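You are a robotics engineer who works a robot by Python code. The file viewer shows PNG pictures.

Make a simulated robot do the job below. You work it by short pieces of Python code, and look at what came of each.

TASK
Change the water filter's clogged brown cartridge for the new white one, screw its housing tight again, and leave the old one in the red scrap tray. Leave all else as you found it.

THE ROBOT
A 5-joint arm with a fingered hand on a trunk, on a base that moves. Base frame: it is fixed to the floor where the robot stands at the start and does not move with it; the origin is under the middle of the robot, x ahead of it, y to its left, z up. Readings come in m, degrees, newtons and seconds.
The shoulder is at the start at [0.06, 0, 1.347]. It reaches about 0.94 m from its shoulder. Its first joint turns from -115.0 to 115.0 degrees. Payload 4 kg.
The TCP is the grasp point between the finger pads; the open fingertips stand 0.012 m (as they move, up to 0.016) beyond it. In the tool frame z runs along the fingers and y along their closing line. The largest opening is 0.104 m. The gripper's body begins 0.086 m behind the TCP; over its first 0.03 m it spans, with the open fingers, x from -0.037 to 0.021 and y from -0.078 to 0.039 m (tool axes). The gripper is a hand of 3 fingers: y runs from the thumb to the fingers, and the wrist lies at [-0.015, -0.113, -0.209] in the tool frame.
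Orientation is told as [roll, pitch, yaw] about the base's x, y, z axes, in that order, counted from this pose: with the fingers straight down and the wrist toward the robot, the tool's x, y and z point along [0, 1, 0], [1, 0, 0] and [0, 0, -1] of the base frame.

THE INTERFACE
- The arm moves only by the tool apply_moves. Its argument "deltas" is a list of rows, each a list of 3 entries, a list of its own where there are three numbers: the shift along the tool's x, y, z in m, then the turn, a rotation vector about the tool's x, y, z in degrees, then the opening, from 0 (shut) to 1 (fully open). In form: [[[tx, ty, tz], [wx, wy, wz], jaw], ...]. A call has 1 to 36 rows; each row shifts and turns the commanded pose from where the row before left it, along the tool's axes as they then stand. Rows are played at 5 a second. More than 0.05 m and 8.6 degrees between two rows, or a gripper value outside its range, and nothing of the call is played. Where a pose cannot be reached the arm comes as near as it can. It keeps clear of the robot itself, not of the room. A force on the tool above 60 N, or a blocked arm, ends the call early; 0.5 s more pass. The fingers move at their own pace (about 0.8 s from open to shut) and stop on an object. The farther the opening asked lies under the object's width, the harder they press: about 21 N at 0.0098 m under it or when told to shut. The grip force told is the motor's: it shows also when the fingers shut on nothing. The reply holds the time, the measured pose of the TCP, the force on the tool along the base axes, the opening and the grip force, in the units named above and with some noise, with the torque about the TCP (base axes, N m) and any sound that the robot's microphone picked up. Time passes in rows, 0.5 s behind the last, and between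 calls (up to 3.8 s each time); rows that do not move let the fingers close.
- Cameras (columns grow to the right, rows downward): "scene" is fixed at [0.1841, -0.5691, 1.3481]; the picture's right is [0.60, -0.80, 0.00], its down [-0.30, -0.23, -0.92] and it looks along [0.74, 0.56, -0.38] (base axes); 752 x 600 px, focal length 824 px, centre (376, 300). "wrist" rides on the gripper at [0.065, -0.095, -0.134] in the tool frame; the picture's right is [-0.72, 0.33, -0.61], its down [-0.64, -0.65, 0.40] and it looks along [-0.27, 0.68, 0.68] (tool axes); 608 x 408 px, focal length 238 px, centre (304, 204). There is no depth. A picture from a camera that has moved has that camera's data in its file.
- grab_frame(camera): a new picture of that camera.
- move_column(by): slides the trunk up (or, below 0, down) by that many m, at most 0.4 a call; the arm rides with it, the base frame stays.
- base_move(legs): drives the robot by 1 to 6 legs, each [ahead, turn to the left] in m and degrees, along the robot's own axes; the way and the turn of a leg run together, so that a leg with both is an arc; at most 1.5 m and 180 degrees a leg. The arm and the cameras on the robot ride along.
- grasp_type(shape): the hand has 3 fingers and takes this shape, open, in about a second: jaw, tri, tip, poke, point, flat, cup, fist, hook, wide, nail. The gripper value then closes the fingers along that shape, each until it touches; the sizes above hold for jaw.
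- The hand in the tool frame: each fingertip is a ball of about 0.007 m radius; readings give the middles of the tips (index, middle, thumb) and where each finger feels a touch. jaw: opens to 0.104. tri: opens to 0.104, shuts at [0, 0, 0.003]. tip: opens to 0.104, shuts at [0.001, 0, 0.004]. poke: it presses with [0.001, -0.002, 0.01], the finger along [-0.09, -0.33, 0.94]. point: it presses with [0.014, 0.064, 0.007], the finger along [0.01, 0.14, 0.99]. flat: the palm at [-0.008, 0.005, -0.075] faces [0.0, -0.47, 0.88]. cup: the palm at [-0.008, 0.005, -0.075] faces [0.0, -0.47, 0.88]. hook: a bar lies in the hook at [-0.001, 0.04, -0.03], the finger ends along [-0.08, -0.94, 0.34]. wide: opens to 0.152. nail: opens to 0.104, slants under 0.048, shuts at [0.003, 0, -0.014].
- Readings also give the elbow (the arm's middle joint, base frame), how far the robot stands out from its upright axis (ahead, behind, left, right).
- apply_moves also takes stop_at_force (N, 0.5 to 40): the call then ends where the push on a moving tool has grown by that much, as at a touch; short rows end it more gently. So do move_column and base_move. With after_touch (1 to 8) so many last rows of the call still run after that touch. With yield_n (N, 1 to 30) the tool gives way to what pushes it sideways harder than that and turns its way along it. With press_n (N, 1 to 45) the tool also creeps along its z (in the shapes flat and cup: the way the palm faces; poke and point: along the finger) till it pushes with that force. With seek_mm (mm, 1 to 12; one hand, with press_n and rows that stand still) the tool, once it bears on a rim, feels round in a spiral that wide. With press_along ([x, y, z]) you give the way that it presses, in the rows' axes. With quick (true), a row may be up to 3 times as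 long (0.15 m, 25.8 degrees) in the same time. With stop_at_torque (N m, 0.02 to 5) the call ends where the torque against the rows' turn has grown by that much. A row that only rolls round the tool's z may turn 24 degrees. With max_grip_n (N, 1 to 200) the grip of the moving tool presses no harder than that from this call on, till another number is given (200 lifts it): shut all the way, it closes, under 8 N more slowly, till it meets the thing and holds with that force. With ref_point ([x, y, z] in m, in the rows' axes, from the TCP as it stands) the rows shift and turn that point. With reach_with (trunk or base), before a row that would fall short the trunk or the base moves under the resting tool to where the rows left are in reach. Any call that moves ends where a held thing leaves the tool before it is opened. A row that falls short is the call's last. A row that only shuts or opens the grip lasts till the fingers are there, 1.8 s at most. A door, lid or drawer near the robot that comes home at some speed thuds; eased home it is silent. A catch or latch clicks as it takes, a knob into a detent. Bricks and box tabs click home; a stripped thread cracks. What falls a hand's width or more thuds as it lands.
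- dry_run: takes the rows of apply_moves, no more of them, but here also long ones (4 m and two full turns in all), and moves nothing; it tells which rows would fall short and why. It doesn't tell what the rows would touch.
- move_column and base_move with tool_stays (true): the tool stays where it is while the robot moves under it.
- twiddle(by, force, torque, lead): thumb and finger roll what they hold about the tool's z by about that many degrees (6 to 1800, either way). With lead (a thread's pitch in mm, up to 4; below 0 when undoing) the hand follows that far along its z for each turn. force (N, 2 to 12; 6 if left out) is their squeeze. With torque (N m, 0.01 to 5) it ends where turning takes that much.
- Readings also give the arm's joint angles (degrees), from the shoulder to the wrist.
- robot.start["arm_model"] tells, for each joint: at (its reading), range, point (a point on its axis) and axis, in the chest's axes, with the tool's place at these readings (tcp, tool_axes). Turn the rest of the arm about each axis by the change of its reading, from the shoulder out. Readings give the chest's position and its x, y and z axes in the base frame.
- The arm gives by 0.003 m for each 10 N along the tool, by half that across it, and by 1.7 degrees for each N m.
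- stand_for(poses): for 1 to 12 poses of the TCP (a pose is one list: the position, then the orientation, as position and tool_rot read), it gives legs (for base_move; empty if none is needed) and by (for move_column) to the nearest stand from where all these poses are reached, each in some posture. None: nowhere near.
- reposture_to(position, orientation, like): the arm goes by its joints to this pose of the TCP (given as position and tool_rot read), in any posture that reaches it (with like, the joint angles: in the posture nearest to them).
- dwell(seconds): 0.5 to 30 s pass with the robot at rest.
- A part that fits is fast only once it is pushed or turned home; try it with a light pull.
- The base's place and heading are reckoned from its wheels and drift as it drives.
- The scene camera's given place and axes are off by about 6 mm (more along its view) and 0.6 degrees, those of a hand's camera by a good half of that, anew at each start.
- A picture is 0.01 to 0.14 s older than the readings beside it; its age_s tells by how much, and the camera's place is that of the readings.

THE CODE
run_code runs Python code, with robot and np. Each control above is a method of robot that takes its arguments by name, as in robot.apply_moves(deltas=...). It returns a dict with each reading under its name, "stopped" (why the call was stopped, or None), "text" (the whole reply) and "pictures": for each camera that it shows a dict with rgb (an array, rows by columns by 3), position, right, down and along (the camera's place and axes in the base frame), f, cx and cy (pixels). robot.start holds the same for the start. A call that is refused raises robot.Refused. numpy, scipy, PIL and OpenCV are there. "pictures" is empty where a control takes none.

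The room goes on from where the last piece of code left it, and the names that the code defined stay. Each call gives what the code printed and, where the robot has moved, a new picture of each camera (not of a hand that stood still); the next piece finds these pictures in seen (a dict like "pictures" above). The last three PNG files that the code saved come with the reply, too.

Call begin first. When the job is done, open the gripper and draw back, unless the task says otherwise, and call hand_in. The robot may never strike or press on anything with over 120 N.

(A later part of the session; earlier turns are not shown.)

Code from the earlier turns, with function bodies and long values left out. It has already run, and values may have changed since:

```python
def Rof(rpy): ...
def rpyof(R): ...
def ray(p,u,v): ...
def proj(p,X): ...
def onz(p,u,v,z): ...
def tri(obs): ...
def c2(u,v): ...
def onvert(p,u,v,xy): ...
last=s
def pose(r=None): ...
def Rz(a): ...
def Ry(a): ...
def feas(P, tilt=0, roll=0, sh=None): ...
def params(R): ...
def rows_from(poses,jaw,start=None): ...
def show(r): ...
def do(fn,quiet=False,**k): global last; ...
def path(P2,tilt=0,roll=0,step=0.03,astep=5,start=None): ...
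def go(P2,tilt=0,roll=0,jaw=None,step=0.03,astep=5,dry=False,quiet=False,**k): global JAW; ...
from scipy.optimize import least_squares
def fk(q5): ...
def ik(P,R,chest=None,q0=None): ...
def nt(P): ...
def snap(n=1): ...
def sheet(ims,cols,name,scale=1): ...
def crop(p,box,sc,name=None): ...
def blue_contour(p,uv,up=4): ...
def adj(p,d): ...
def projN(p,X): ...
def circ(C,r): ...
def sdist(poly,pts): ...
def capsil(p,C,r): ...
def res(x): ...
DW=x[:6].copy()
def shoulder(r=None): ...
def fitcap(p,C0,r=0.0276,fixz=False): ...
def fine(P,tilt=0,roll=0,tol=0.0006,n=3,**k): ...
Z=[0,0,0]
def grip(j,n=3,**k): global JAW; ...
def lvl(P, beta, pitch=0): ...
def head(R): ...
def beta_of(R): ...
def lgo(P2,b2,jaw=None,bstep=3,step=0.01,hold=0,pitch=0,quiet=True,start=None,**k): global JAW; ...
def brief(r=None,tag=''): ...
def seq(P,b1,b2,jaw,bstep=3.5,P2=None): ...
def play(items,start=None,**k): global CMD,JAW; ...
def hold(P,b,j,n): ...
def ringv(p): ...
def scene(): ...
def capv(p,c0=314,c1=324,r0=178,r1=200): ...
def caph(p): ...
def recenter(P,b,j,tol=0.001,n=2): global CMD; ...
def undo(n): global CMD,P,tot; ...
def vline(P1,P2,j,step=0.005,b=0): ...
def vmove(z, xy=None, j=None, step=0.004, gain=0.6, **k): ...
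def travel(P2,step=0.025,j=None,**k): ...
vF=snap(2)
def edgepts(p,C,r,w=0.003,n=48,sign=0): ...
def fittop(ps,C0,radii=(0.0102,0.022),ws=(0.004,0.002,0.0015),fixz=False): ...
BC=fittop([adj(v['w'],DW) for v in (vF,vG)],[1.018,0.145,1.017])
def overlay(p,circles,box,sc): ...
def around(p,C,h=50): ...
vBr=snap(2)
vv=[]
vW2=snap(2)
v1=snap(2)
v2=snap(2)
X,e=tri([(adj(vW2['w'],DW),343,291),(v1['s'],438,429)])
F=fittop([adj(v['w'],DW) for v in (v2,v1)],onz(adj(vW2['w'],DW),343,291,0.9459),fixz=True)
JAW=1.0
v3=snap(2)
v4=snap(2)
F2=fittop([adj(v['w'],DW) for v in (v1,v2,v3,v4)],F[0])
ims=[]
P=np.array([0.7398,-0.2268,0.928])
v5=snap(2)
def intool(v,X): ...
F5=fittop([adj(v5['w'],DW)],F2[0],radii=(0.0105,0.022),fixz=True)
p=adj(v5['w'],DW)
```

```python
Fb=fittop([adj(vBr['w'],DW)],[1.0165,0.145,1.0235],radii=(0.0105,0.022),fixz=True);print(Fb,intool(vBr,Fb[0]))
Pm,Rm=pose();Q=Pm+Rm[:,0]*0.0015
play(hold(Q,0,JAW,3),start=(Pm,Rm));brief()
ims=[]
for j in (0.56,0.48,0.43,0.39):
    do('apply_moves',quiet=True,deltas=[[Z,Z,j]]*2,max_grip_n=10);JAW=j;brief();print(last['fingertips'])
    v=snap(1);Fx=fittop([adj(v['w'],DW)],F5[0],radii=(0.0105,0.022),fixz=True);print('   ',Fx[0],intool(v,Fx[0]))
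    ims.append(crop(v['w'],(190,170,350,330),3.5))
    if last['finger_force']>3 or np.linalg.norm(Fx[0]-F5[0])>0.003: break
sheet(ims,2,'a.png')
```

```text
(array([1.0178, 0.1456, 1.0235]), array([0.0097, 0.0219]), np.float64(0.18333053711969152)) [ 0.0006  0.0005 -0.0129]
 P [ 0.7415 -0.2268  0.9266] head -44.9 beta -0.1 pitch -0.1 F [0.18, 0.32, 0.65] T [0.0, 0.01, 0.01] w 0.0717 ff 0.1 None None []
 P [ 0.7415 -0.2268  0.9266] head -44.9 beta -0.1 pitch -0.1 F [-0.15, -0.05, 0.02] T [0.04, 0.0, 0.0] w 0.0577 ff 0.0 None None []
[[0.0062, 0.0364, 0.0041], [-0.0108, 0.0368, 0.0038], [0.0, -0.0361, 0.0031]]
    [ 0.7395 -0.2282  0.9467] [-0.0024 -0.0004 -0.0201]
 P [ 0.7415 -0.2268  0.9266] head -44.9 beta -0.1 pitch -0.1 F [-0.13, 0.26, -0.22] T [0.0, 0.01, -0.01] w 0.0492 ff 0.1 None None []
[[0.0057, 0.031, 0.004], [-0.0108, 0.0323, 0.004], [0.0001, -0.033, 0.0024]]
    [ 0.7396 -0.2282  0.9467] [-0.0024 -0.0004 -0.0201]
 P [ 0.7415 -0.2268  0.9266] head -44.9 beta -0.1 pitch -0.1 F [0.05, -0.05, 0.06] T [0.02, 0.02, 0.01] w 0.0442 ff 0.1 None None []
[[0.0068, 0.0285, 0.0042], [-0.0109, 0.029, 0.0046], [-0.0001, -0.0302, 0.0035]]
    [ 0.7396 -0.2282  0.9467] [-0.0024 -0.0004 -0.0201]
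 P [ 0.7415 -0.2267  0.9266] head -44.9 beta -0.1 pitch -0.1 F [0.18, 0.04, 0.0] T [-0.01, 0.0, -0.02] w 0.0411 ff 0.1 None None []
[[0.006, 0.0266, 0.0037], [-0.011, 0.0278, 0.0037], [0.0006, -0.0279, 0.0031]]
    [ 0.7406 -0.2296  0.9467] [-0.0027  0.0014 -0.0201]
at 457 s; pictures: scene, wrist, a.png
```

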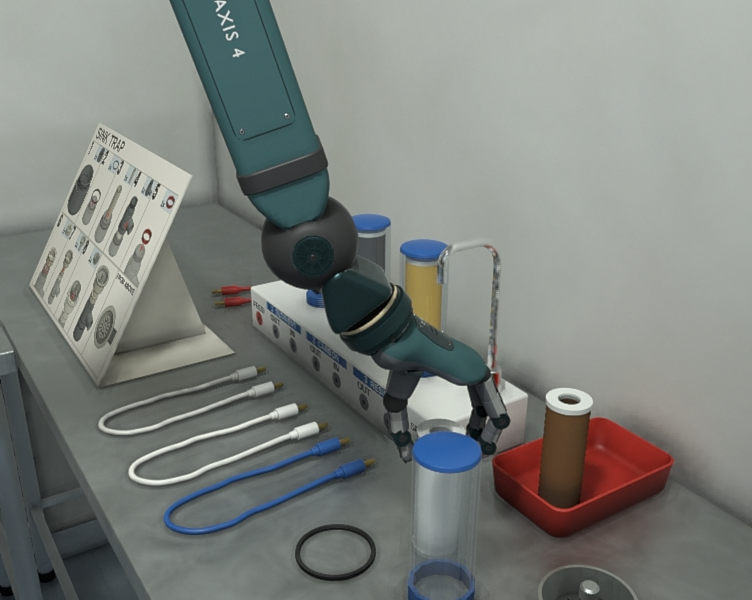

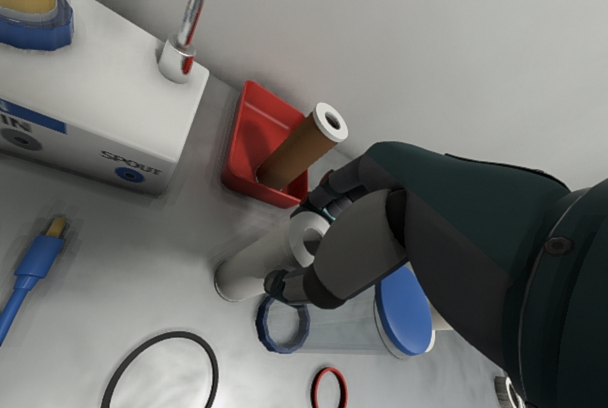

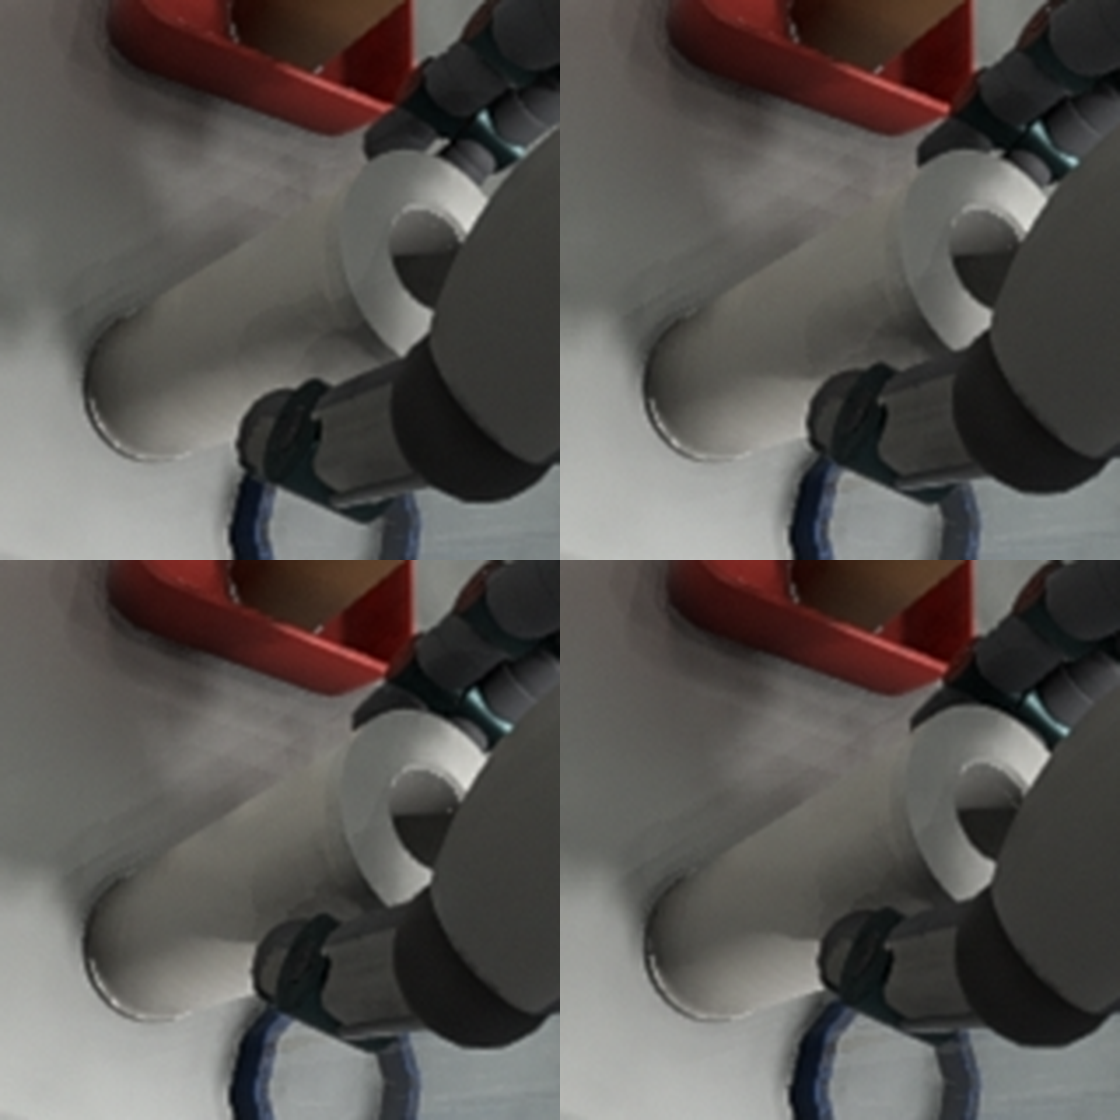

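```python
Pm,Rm=pose();Q=Pm-Rm[:,1]*0.0013
play(hold(Q,0,JAW,2),start=(Pm,Rm));brief()
ims=[]
for j in (0.355,0.32,0.28):
    do('apply_moves',quiet=True,deltas=[[Z,Z,j]]*2,max_grip_n=10);JAW=j;brief();print(last['fingertips'])
    v=snap(1);Fx=fittop([adj(v['w'],DW)],Fx[0],radii=(0.0105,0.022),fixz=True);print('   ',Fx[0],intool(v,Fx[0]))
    ims.append(crop(v['w'],(190,170,350,330),3.5))
    if np.linalg.norm(Fx[0]-F5[0])>0.005: break
sheet(ims,2,'a.png')
```

```text
P [ 0.7411 -0.2252  0.9268] head -44.9 beta -0.1 pitch -0.0 F [0.0, 0.4, 0.0] T [0.01, -0.03, 0.0] w 0.0417 ff 0.1 None None []
 P [ 0.7411 -0.2252  0.9268] head -44.9 beta -0.1 pitch -0.0 F [-0.08, 0.18, 0.08] T [0.01, -0.01, -0.01] w 0.0379 ff 3.5 [[0.0038, 0.0198, 0.0041], [-0.0099, 0.0214, 0.0034], [-0.0017, -0.0198, 0.0045]] None []
[[0.0064, 0.0256, 0.0051], [-0.0108, 0.0277, 0.0041], [0.0004, -0.0261, 0.0028]]
    [ 0.7398 -0.2268  0.9467] [-0.0021  0.0003 -0.0198]
 P [ 0.741  -0.225   0.9268] head -44.9 beta -0.1 pitch -0.1 F [-0.11, -0.14, 0.23] T [0.0, -0.01, -0.02] w 0.0357 ff 6.3 [[0.0046, 0.0208, 0.0043], [-0.0112, 0.0196, 0.0046], [0.0002, -0.02, 0.0034]] None []
[[0.0058, 0.0254, 0.0044], [-0.0112, 0.0263, 0.0043], [0.0004, -0.0258, 0.0023]]
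    [ 0.74   -0.2274  0.9467] [-0.0024  0.0008 -0.0201]
 P [ 0.7411 -0.225   0.9269] head -44.9 beta -0.1 pitch -0.0 F [-0.02, 0.27, 0.41] T [0.0, 0.0, 0.05] w 0.0347 ff 10.3 [[0.0058, 0.019, 0.0045], [-0.0095, 0.0215, 0.0048], [-0.0015, -0.0202, 0.0031]] None []
[[0.007, 0.0244, 0.0035], [-0.0112, 0.0263, 0.0043], [0.0002, -0.0247, 0.0034]]
    [ 0.7399 -0.2276  0.9467] [-0.0027  0.0009 -0.0198]
at 461 s; pictures: scene, wrist, a.png
```

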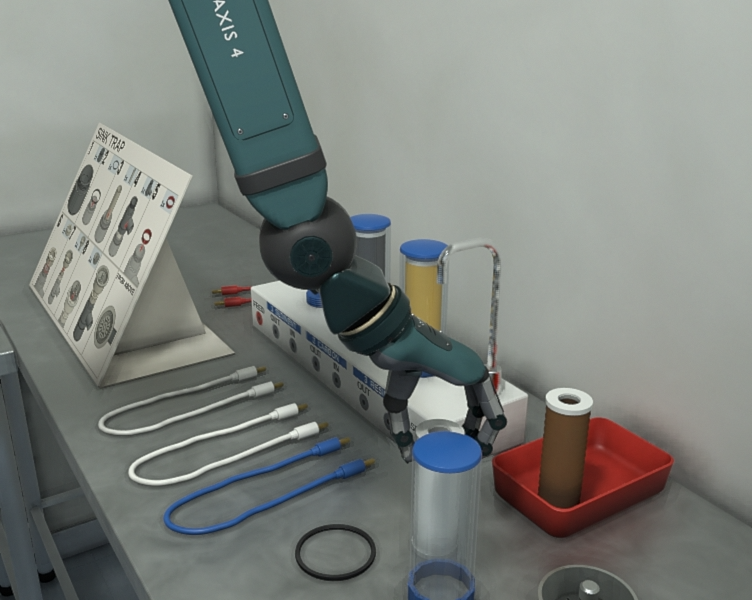

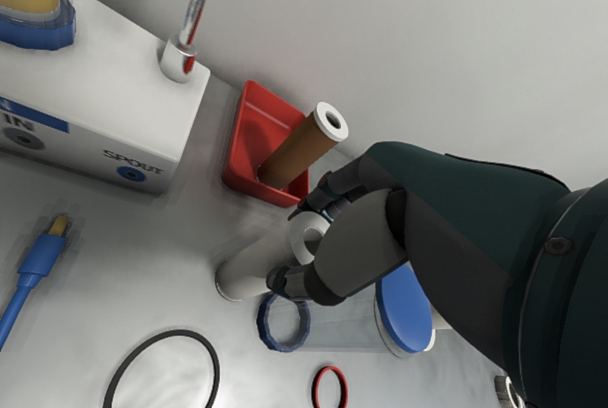

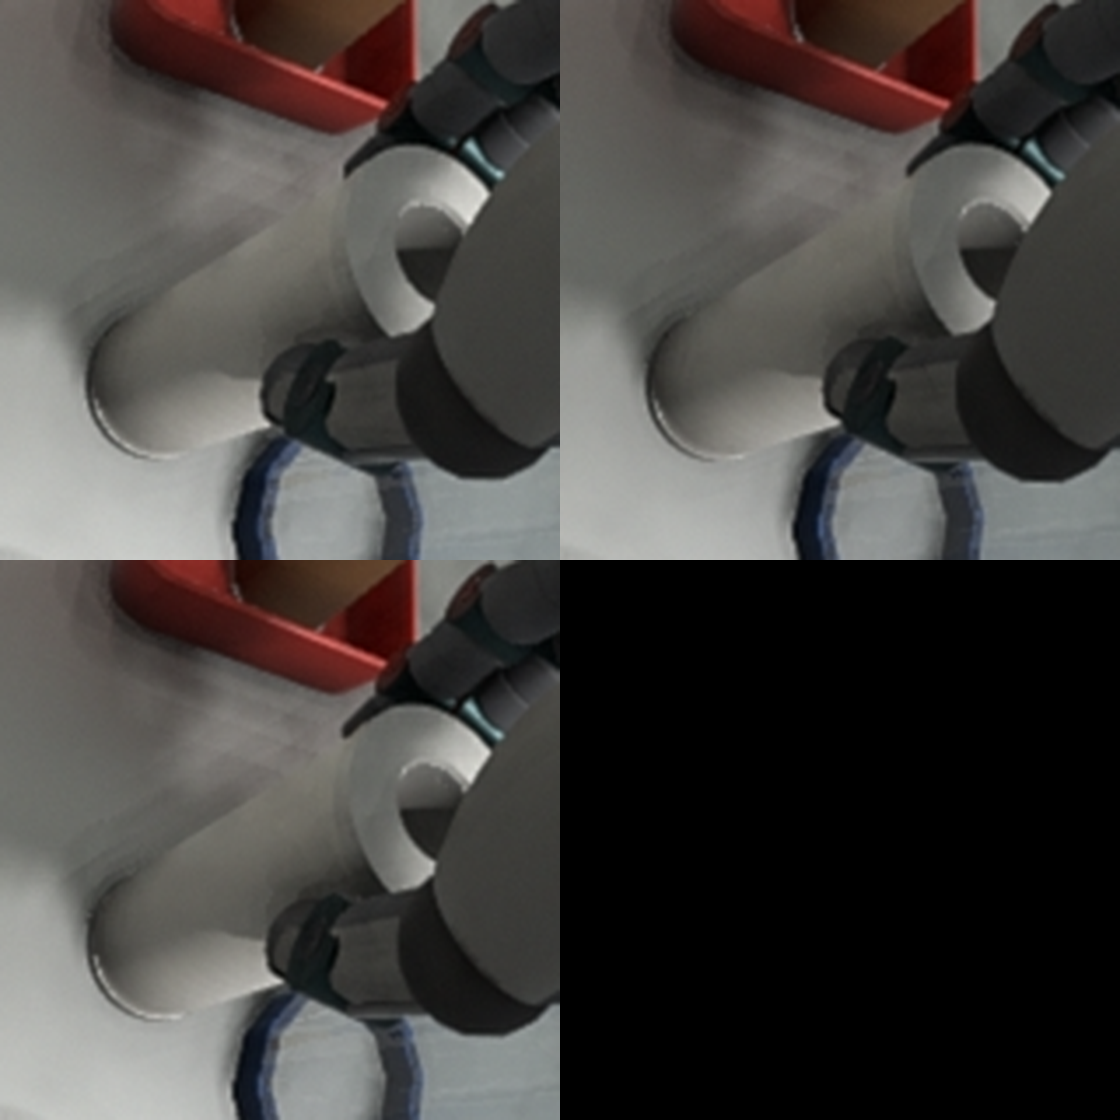

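```python
vWg=v
vmove(0.945,gain=0,step=0.003)
vWl=snap(1)
if last['finger_force']>5 and last['width']>0.03:
    travel([0.752,-0.205,1.02],step=0.015)
    travel([0.76,-0.17,1.11])
    do('move_column',by=0.1);print(last['chest position'])
    travel([0.88,0.05,1.22],step=0.03)
    travel([1.0195,0.147,1.21],step=0.03)
    travel([1.0178,0.147,1.045],step=0.02)
    v=snap(2)
    sheet([crop(v['s'],(280,230,370,320),7),crop(v['w'],(170,230,260,320),7),crop(vv[1]['s'],(280,230,370,320),7),crop(vv[1]['w'],(170,230,260,320),7)],2,'a.png')
```

```text
P [ 0.7386 -0.2239  0.9467] head -44.9 beta -0.1 pitch -0.0 F [0.02, -0.14, 0.1] T [0.01, 0.01, 0.01] w 0.0348 ff 10.2 [[0.0053, 0.0206, 0.0038], [-0.0105, 0.0209, 0.003], [0.0005, -0.02, 0.0029]] None []
 P [ 0.752  -0.2067  1.0202] head -43.0 beta 0.2 pitch 0.3 F [-0.01, -0.17, -0.47] T [0.01, 0.01, 0.0] w 0.0347 ff 9.8 [[0.0037, 0.0189, 0.0044], [-0.0101, 0.0196, 0.0045], [-0.0015, -0.0201, 0.0032]] None []
 P [ 0.7568 -0.1681  1.1106] head -39.4 beta -0.1 pitch 0.0 F [-0.03, -0.02, -0.28] T [0.04, 0.05, 0.02] w 0.0347 ff 9.7 [[0.0046, 0.0195, 0.0036], [-0.0091, 0.0206, 0.0035], [-0.0006, -0.0205, 0.0031]] None []
t 469.5 pos [0.757, -0.1683, 1.2106] rot [-0.1, 0.0, -39.4] F [-0.2, 0.2, -0.2] T [0.02, 0.01, 0.01] w 0.0347 ff 9.7 stop None
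    touch: [[0.0032, 0.0193, 0.0041], [-0.0098, 0.0207, 0.0038], [-0.0012, -0.0193, 0.0032]] | joint angles: [22.5, 37.9, 0.0, 112.6, 0.0, -7.5, -0.2]
[0.26, 0.1921, 1.4648]
 P [0.8784 0.0486 1.2181] head -14.0 beta -0.2 pitch 0.3 F [-0.38, 0.42, -0.71] T [0.0, 0.0, 0.06] w 0.0347 ff 9.9 [[0.0036, 0.0193, 0.0037], [-0.0096, 0.0203, 0.0044], [-0.0011, -0.0196, 0.0034]] None []
 P [1.0203 0.1497 1.2116] head -3.5 beta 0.1 pitch -0.2 F [0.3, 0.29, -0.35] T [0.01, 0.01, 0.0] w 0.0347 ff 10.2 [[0.004, 0.0193, 0.0041], [-0.0105, 0.02, 0.0042], [-0.0009, -0.02, 0.0031]] None []
 P [1.0199 0.1459 1.0447] head -3.3 beta -0.2 pitch 0.1 F [-0.47, -0.2, -0.68] T [-0.01, 0.01, -0.02] w 0.0347 ff 9.8 [[0.0043, 0.0183, 0.0039], [-0.0114, 0.0207, 0.0045], [-0.0009, -0.0215, 0.0032]] None []
at 479 s; pictures: scene, wrist, a.png
```

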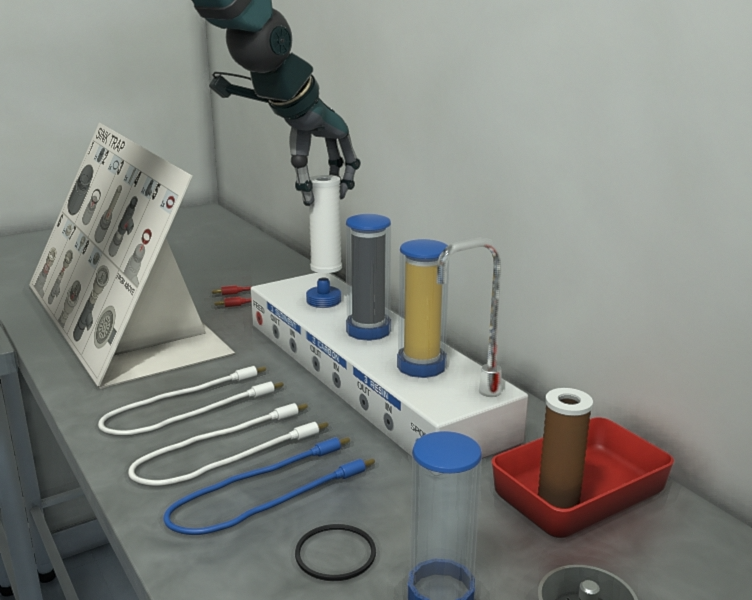

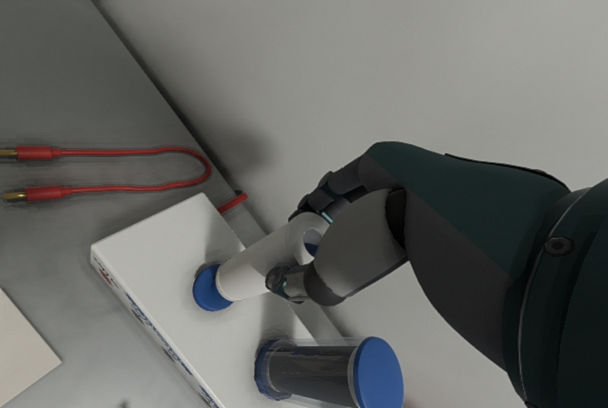

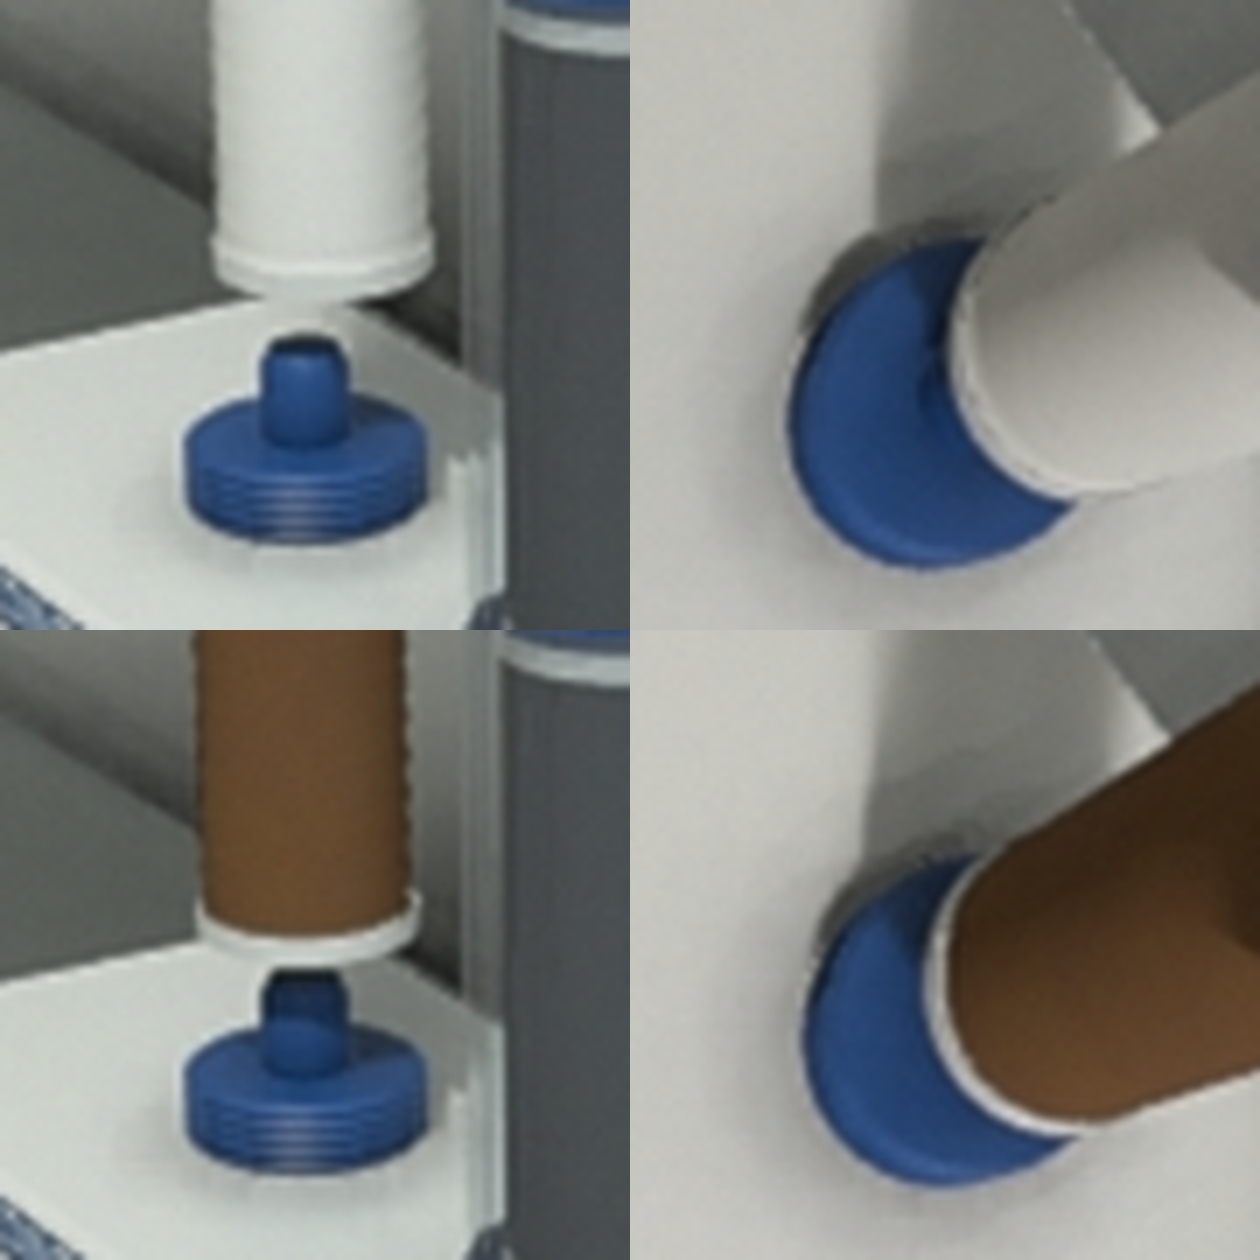

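```python
P=np.array([1.0165,0.1480,1.034])
vmove(1.036,xy=P[:2],gain=0.8,step=0.003)
recenter(P,0,JAW,tol=0.0008,n=3);brief()
v=snap(2);print(v['P'])
def both(v,zb):
    p=adj(v['w'],DW);A=np.array([1.0175,0.1452])
    return [crop(v['s'],(290,250,360,320),9),overlay(p,[(np.r_[A,0.8835],0.025,(255,0,0)),(np.r_[A,zb],0.022,(0,255,0))],(185,245,255,315),9)]
sheet(both(v,v['P'][2]-0.1058)+both(vv[1],vv[1]['P'][2]-0.1121),2,'a.png')
```

```text
P [1.0161 0.1498 1.0364] head -3.5 beta 0.0 pitch -0.3 F [0.02, 0.15, -0.59] T [0.0, 0.01, -0.02] w 0.0347 ff 9.7 [[0.0035, 0.0189, 0.0041], [-0.0108, 0.02, 0.0039], [-0.0002, -0.0214, 0.0035]] None []
 P [1.0179 0.1478 1.0346] head -3.7 beta -0.1 pitch -0.3 F [0.2, -0.7, -0.1] T [0.01, -0.03, 0.0] w 0.0346 ff 10.4 [[0.0038, 0.0191, 0.0033], [-0.0111, 0.0202, 0.0039], [-0.0013, -0.0213, 0.0028]] None []
[1.0178 0.1478 1.0346]
at 483 s; pictures: scene, wrist, a.png
```

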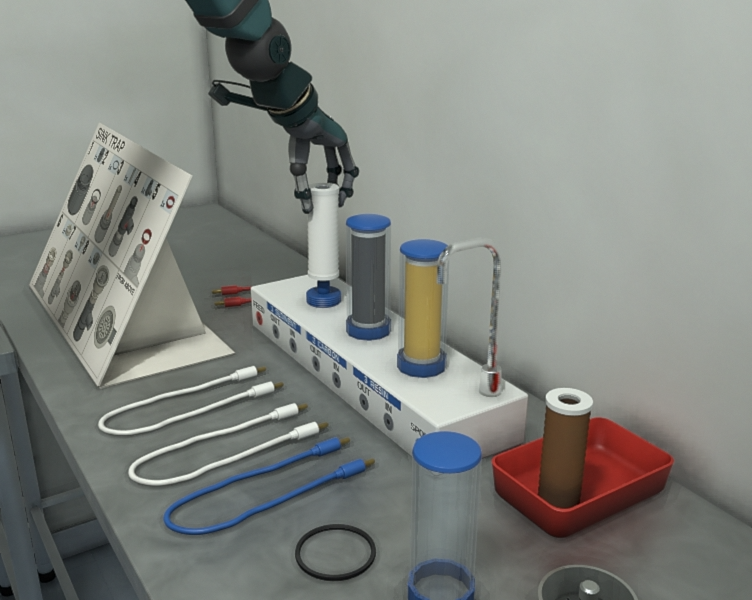

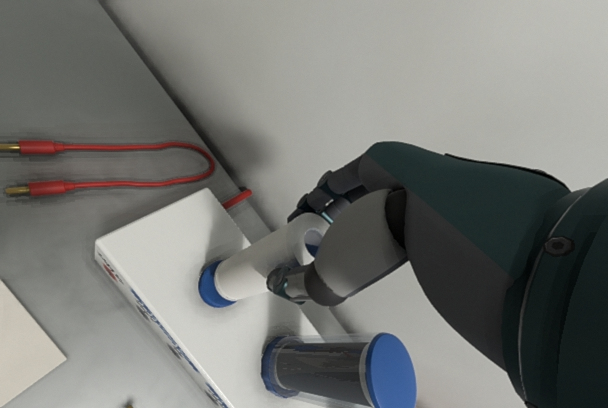

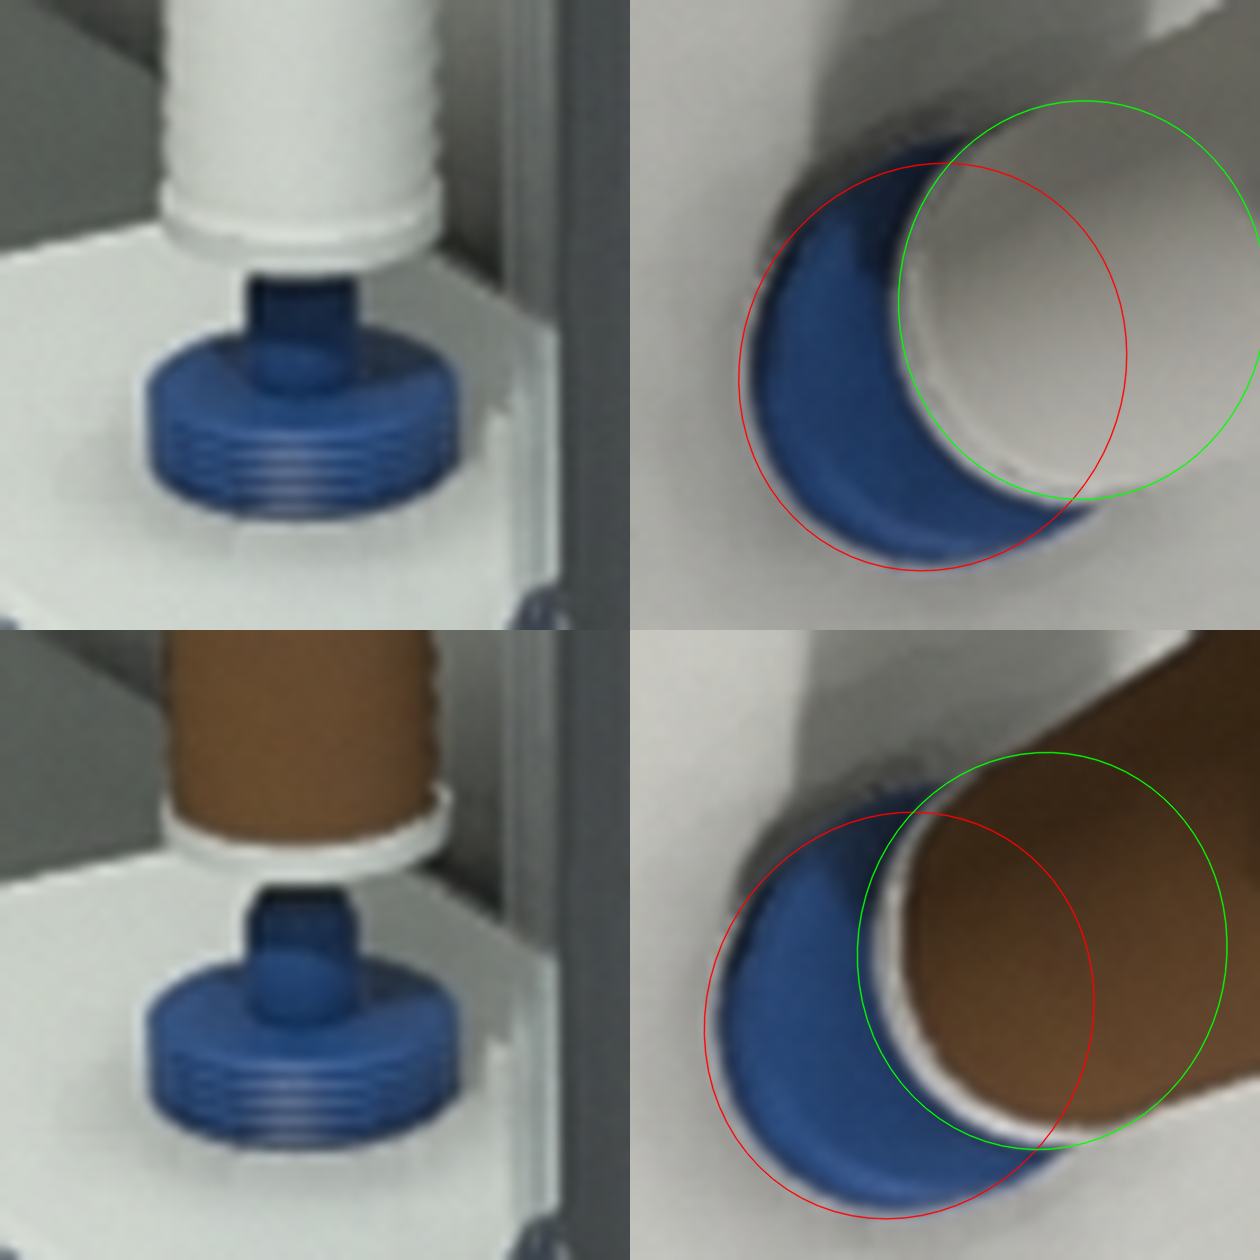

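```python
vmove(1.002,gain=0,step=0.0012,stop_at_force=2.5)
do('dwell',quiet=True,seconds=1);brief()
v=snap(1)
sheet(both(v,v['P'][2]-0.1058)+both(vBr,vBr['P'][2]-0.1121),2,'a.png')
```

```text
P [1.0172 0.1479 1.008 ] head -3.4 beta -0.1 pitch 0.4 F [0.1, 0.8, 0.9] T [0.01, 0.0, -0.01] w 0.0351 ff 9.8 [[0.0056, 0.0189, 0.0039], [-0.01, 0.0203, 0.0043], [-0.0003, -0.0209, 0.003]] stopped in row 25: the force on the tool changed by as much as was asked; the commanded pose now lies on the row's line, as far along as the tool got []
 P [1.0162 0.1468 1.0086] head -3.4 beta -0.1 pitch 0.4 F [0.41, 0.28, 0.43] T [0.0, -0.04, 0.01] w 0.0348 ff 10.0 [[0.0044, 0.0192, 0.0039], [-0.0098, 0.0202, 0.0043], [-0.0008, -0.0212, 0.003]] None []
at 490 s; pictures: scene, wrist, a.png
```

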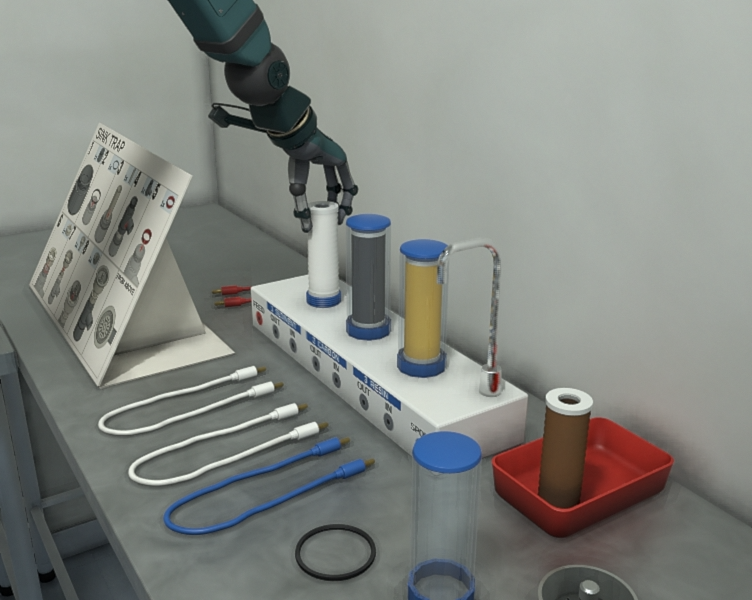

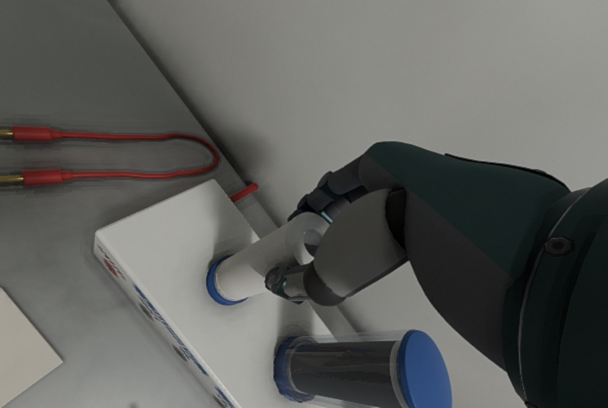

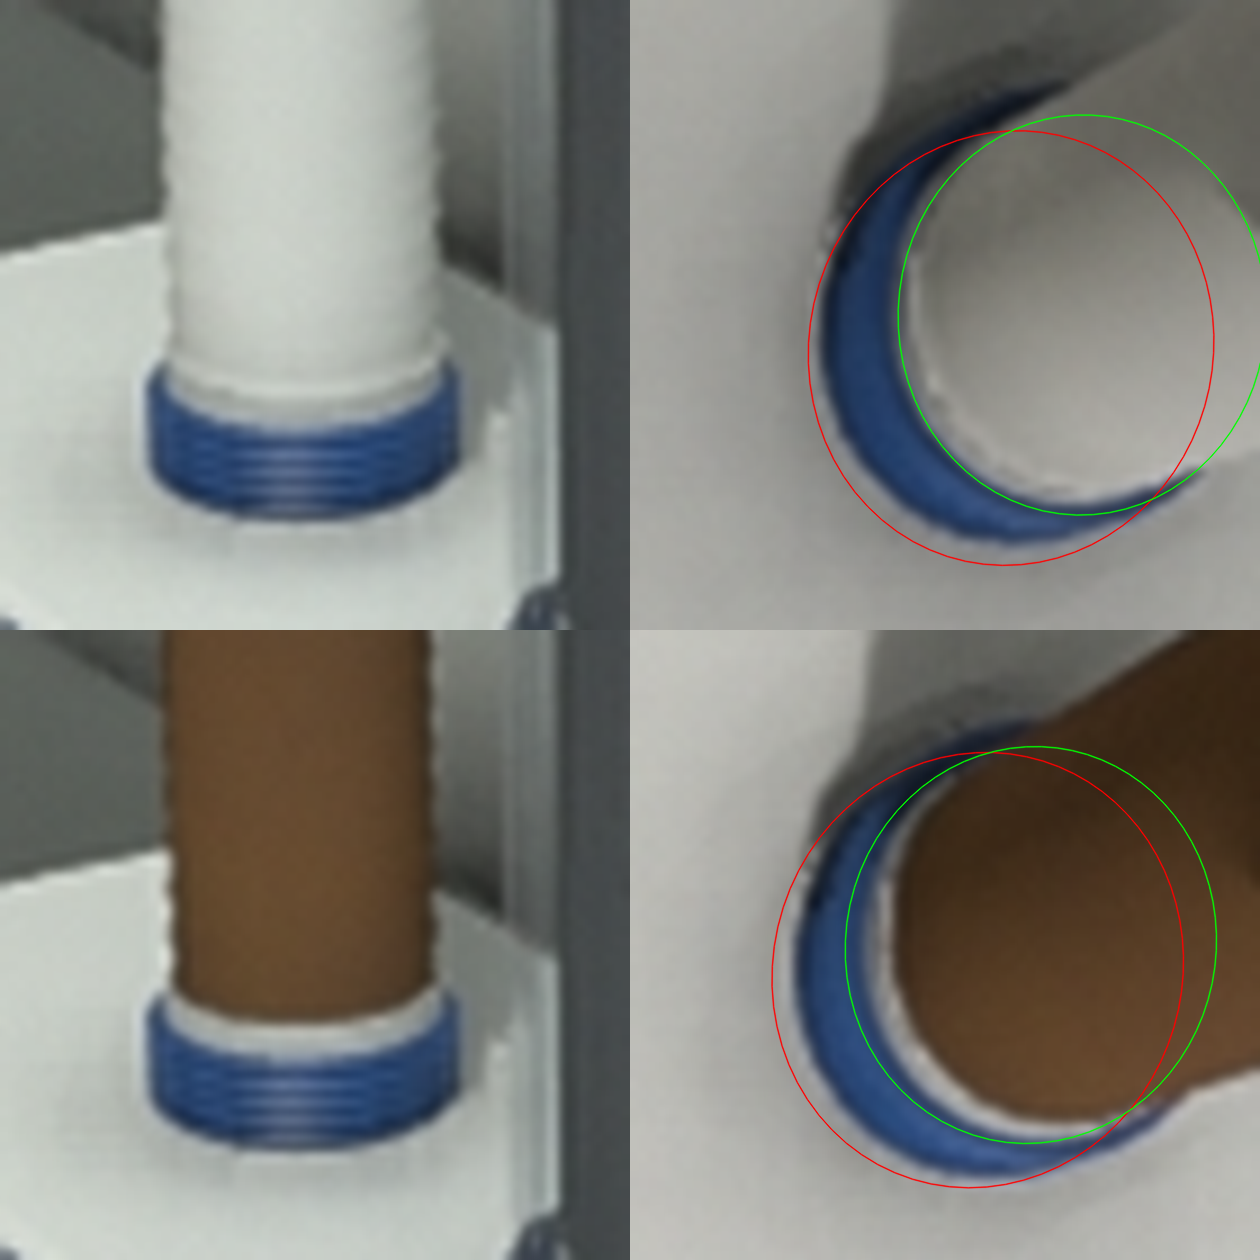

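```python
vmove(1.002,gain=0,step=0.001,stop_at_force=4)
do('apply_moves',quiet=True,deltas=[[Z,Z,j] for j in (0.3,0.34,0.38,0.42,0.47,0.53,0.6,0.68,0.68)]);JAW=0.68;brief()
vmove(1.08,gain=0,step=0.008)
vG2=snap(2)
travel([0.97,0.06,1.16]);vF2=snap(2)
print(fittop([adj(v['w'],DW) for v in (vF2,vG2)],BC[0]),BC)
sheet([crop(vF2['s'],(285,190,365,315),6),crop(vF['s'],(285,190,365,315),6)],2,'a.png')
```

```text
P [1.0163 0.1485 1.0083] head -3.5 beta 0.0 pitch -0.1 F [0.4, -0.1, 1.3] T [0.02, -0.02, 0.02] w 0.0345 ff 10.0 [[0.0045, 0.0191, 0.0046], [-0.0095, 0.0198, 0.0023], [-0.0016, -0.0207, 0.0029]] stopped in row 6: the force on the tool changed by as much as was asked; the commanded pose now lies on the row's line, as far along as the tool got []
 P [1.0165 0.1484 1.0078] head -3.5 beta 0.0 pitch 0.0 F [0.12, 0.12, 0.43] T [0.0, -0.02, 0.01] w 0.0721 ff 0.1 None None []
 P [1.0158 0.1485 1.0777] head -3.5 beta 0.0 pitch 0.0 F [0.04, -0.28, 0.45] T [0.02, 0.02, 0.01] w 0.0721 ff 0.1 None None []
 P [0.9713 0.0557 1.1601] head -11.6 beta 0.0 pitch 0.1 F [-0.11, 0.2, -0.05] T [-0.02, -0.01, -0.01] w 0.0721 ff 0.0 None None []
(array([1.0168, 0.1453, 1.0269]), array([0.0105, 0.022 ]), np.float64(0.14002876583181845)) (array([1.0186, 0.145 , 1.0227]), array([0.0102, 0.0228]), np.float64(0.2959062749023469))
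at 502 s; pictures: scene, wrist, a.png
```

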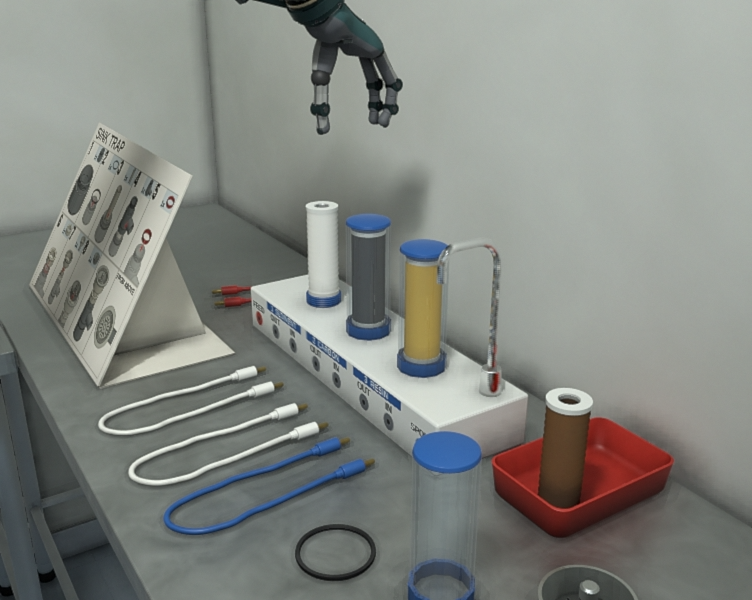

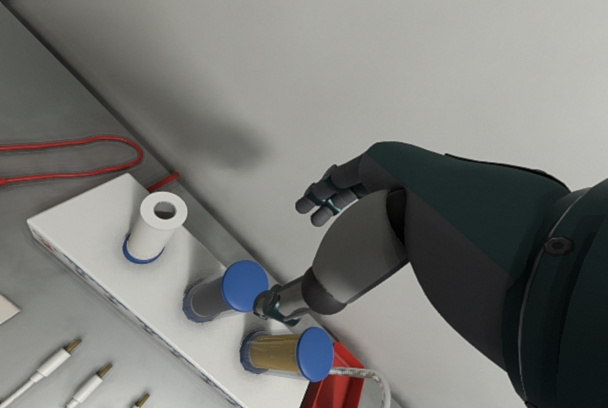

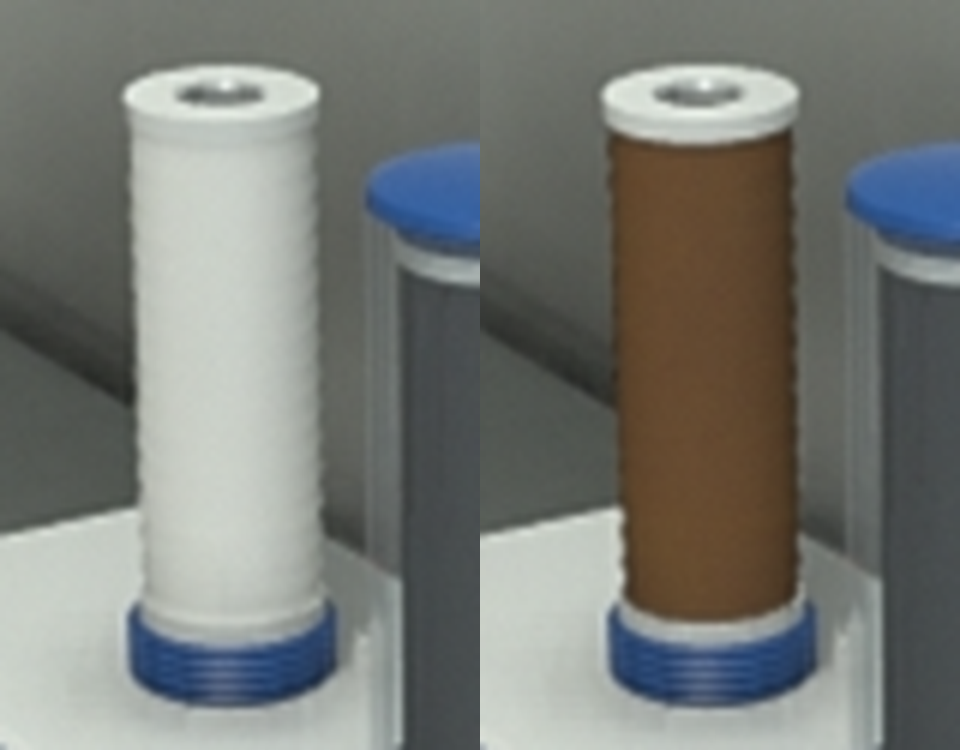

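```python
play(hold(pose()[0],0,0.8,2),start=pose())
travel([0.76,-0.12,1.16],step=0.04)
travel([0.66,-0.30,1.09]);h1=snap(2)
travel([0.683,-0.268,1.04]);h2=snap(2)
C0=np.array([0.682,-0.268,0.9715])
for v in (h1,h2,v2,v3):
    print(fitcap(adj(v['w'],DW),C0),fitcap(adj(v['w'],DW),C0,fixz=True))
```

```text
P [ 0.7626 -0.1233  1.1578] head -35.1 beta -0.2 pitch -0.3 F [0.01, -0.23, -0.04] T [0.0, -0.01, -0.01] w 0.0858 ff 0.0 None None []
 P [ 0.6594 -0.2963  1.0872] head -55.7 beta 0.1 pitch -0.4 F [0.42, -0.25, -0.02] T [0.0, 0.02, -0.05] w 0.0858 ff 0.1 None None []
 P [ 0.6831 -0.2686  1.0398] head -52.2 beta 0.1 pitch 0.2 F [-0.1, -0.3, -0.18] T [0.03, -0.02, -0.01] w 0.0858 ff 0.0 None None []
(array([ 0.6851, -0.2699,  0.9683]), np.float64(0.1982722835193283)) (array([ 0.6846, -0.269 ,  0.9715]), np.float64(0.3036846406610827))
(array([ 0.6854, -0.2696,  0.9707]), np.float64(0.1765195100941923)) (array([ 0.6853, -0.2693,  0.9715]), np.float64(0.18676018328715877))
(array([ 0.6843, -0.2711,  0.9708]), np.float64(0.16419663759872197)) (array([ 0.6843, -0.2706,  0.9715]), np.float64(0.20653179521872736))
(array([ 0.6852, -0.2689,  0.9708]), np.float64(0.2065676434365989)) (array([ 0.6852, -0.2685,  0.9715]), np.float64(0.2506326335216923))
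at 512 s; pictures: scene, wrist
```

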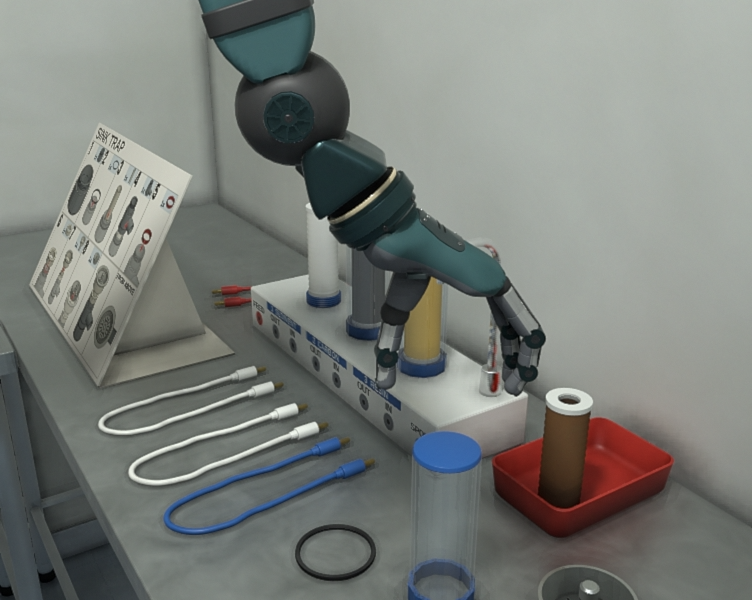

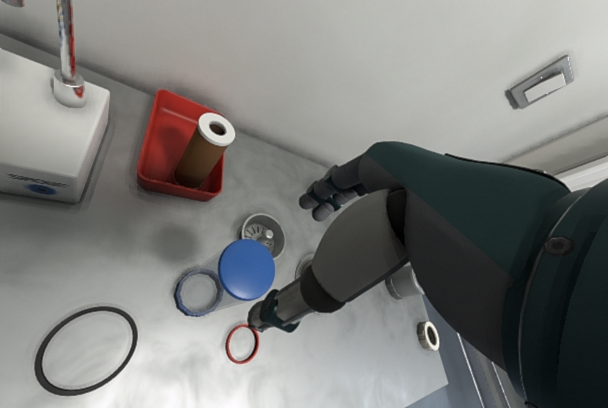

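```python
P=np.array([0.6865,-0.2673,0.956])
vmove(0.99,xy=P[:2],step=0.006,stop_at_force=3)
vmove(0.956,xy=P[:2],step=0.004,stop_at_force=3)
recenter(P,0,JAW,tol=0.0008,n=3);brief()
def capfit2(v,C0):
    p=adj(v['w'],DW);u=proj(p,np.array(C0)+v['R']@np.array([0.014,0.008,0]))
    c=blue_contour(p,u)
    if c is None: return None
    d0=sdist(capsil(p,np.array(C0),0.0276),c);c=c[abs(d0)<3.5]
    f=lambda x: sdist(capsil(p,np.r_[x[:2],C0[2]],0.0276),c)
    o=least_squares(f,np.array(C0[:2]),loss='cauchy',f_scale=0.3,x_scale=0.001)
    return np.r_[o.x,C0[2]]
C0=np.array([0.685,-0.2695,0.971])
ims=[]
for j in (0.66,0.58,0.54):
    do('apply_moves',quiet=True,deltas=[[Z,Z,j]]*2,max_grip_n=12);JAW=j;brief()
    v=snap(1);Cx=capfit2(v,C0);print('   ',last['fingertips'],Cx,intool(v,Cx))
    ims.append(overlay(adj(v['w'],DW),[(Cx,0.0276,(255,0,0))],(190,170,350,330),3.5))
sheet(ims,2,'a.png')
```

```text
P [ 0.6869 -0.2682  0.9926] head -51.5 beta -0.1 pitch -0.3 F [0.37, -0.2, -0.17] T [0.01, 0.0, 0.0] w 0.0858 ff 0.0 None None []
 P [ 0.6853 -0.2685  0.9536] head -51.7 beta -0.1 pitch 0.1 F [0.17, -0.34, 0.12] T [0.0, -0.02, 0.01] w 0.0858 ff 0.0 None None []
 P [ 0.6867 -0.267   0.9573] head -51.9 beta 0.2 pitch -0.2 F [0.2, 0.4, 0.6] T [-0.02, 0.04, 0.01] w 0.0858 ff 0.1 None None []
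 P [ 0.6866 -0.2668  0.957 ] head -51.8 beta 0.1 pitch -0.1 F [0.0, -0.2, 0.04] T [-0.02, 0.0, 0.0] w 0.0692 ff 0.0 None None []
    [[0.0057, 0.0408, 0.0046], [-0.0113, 0.041, 0.0037], [-0.0001, -0.0417, 0.0031]] [ 0.685  -0.2703  0.971 ] [-0.0035  0.0017 -0.014 ]
 P [ 0.6866 -0.2668  0.957 ] head -51.8 beta 0.1 pitch -0.1 F [-0.16, -0.14, -0.35] T [0.0, -0.02, 0.02] w 0.0599 ff 0.0 None None []
    [[0.006, 0.0366, 0.0042], [-0.011, 0.037, 0.0045], [-0.0001, -0.0385, 0.0026]] [ 0.6849 -0.2703  0.971 ] [-0.0034  0.0016 -0.014 ]
 P [ 0.6866 -0.2667  0.957 ] head -51.8 beta 0.1 pitch -0.1 F [-0.21, 0.5, -0.08] T [0.01, 0.01, 0.01] w 0.0567 ff 0.1 None None []
    [[0.0066, 0.0346, 0.0038], [-0.0111, 0.034, 0.0035], [-0.0001, -0.0352, 0.0031]] [ 0.6849 -0.2702  0.971 ] [-0.0034  0.0015 -0.014 ]
at 524 s; pictures: scene, wrist, a.png
```

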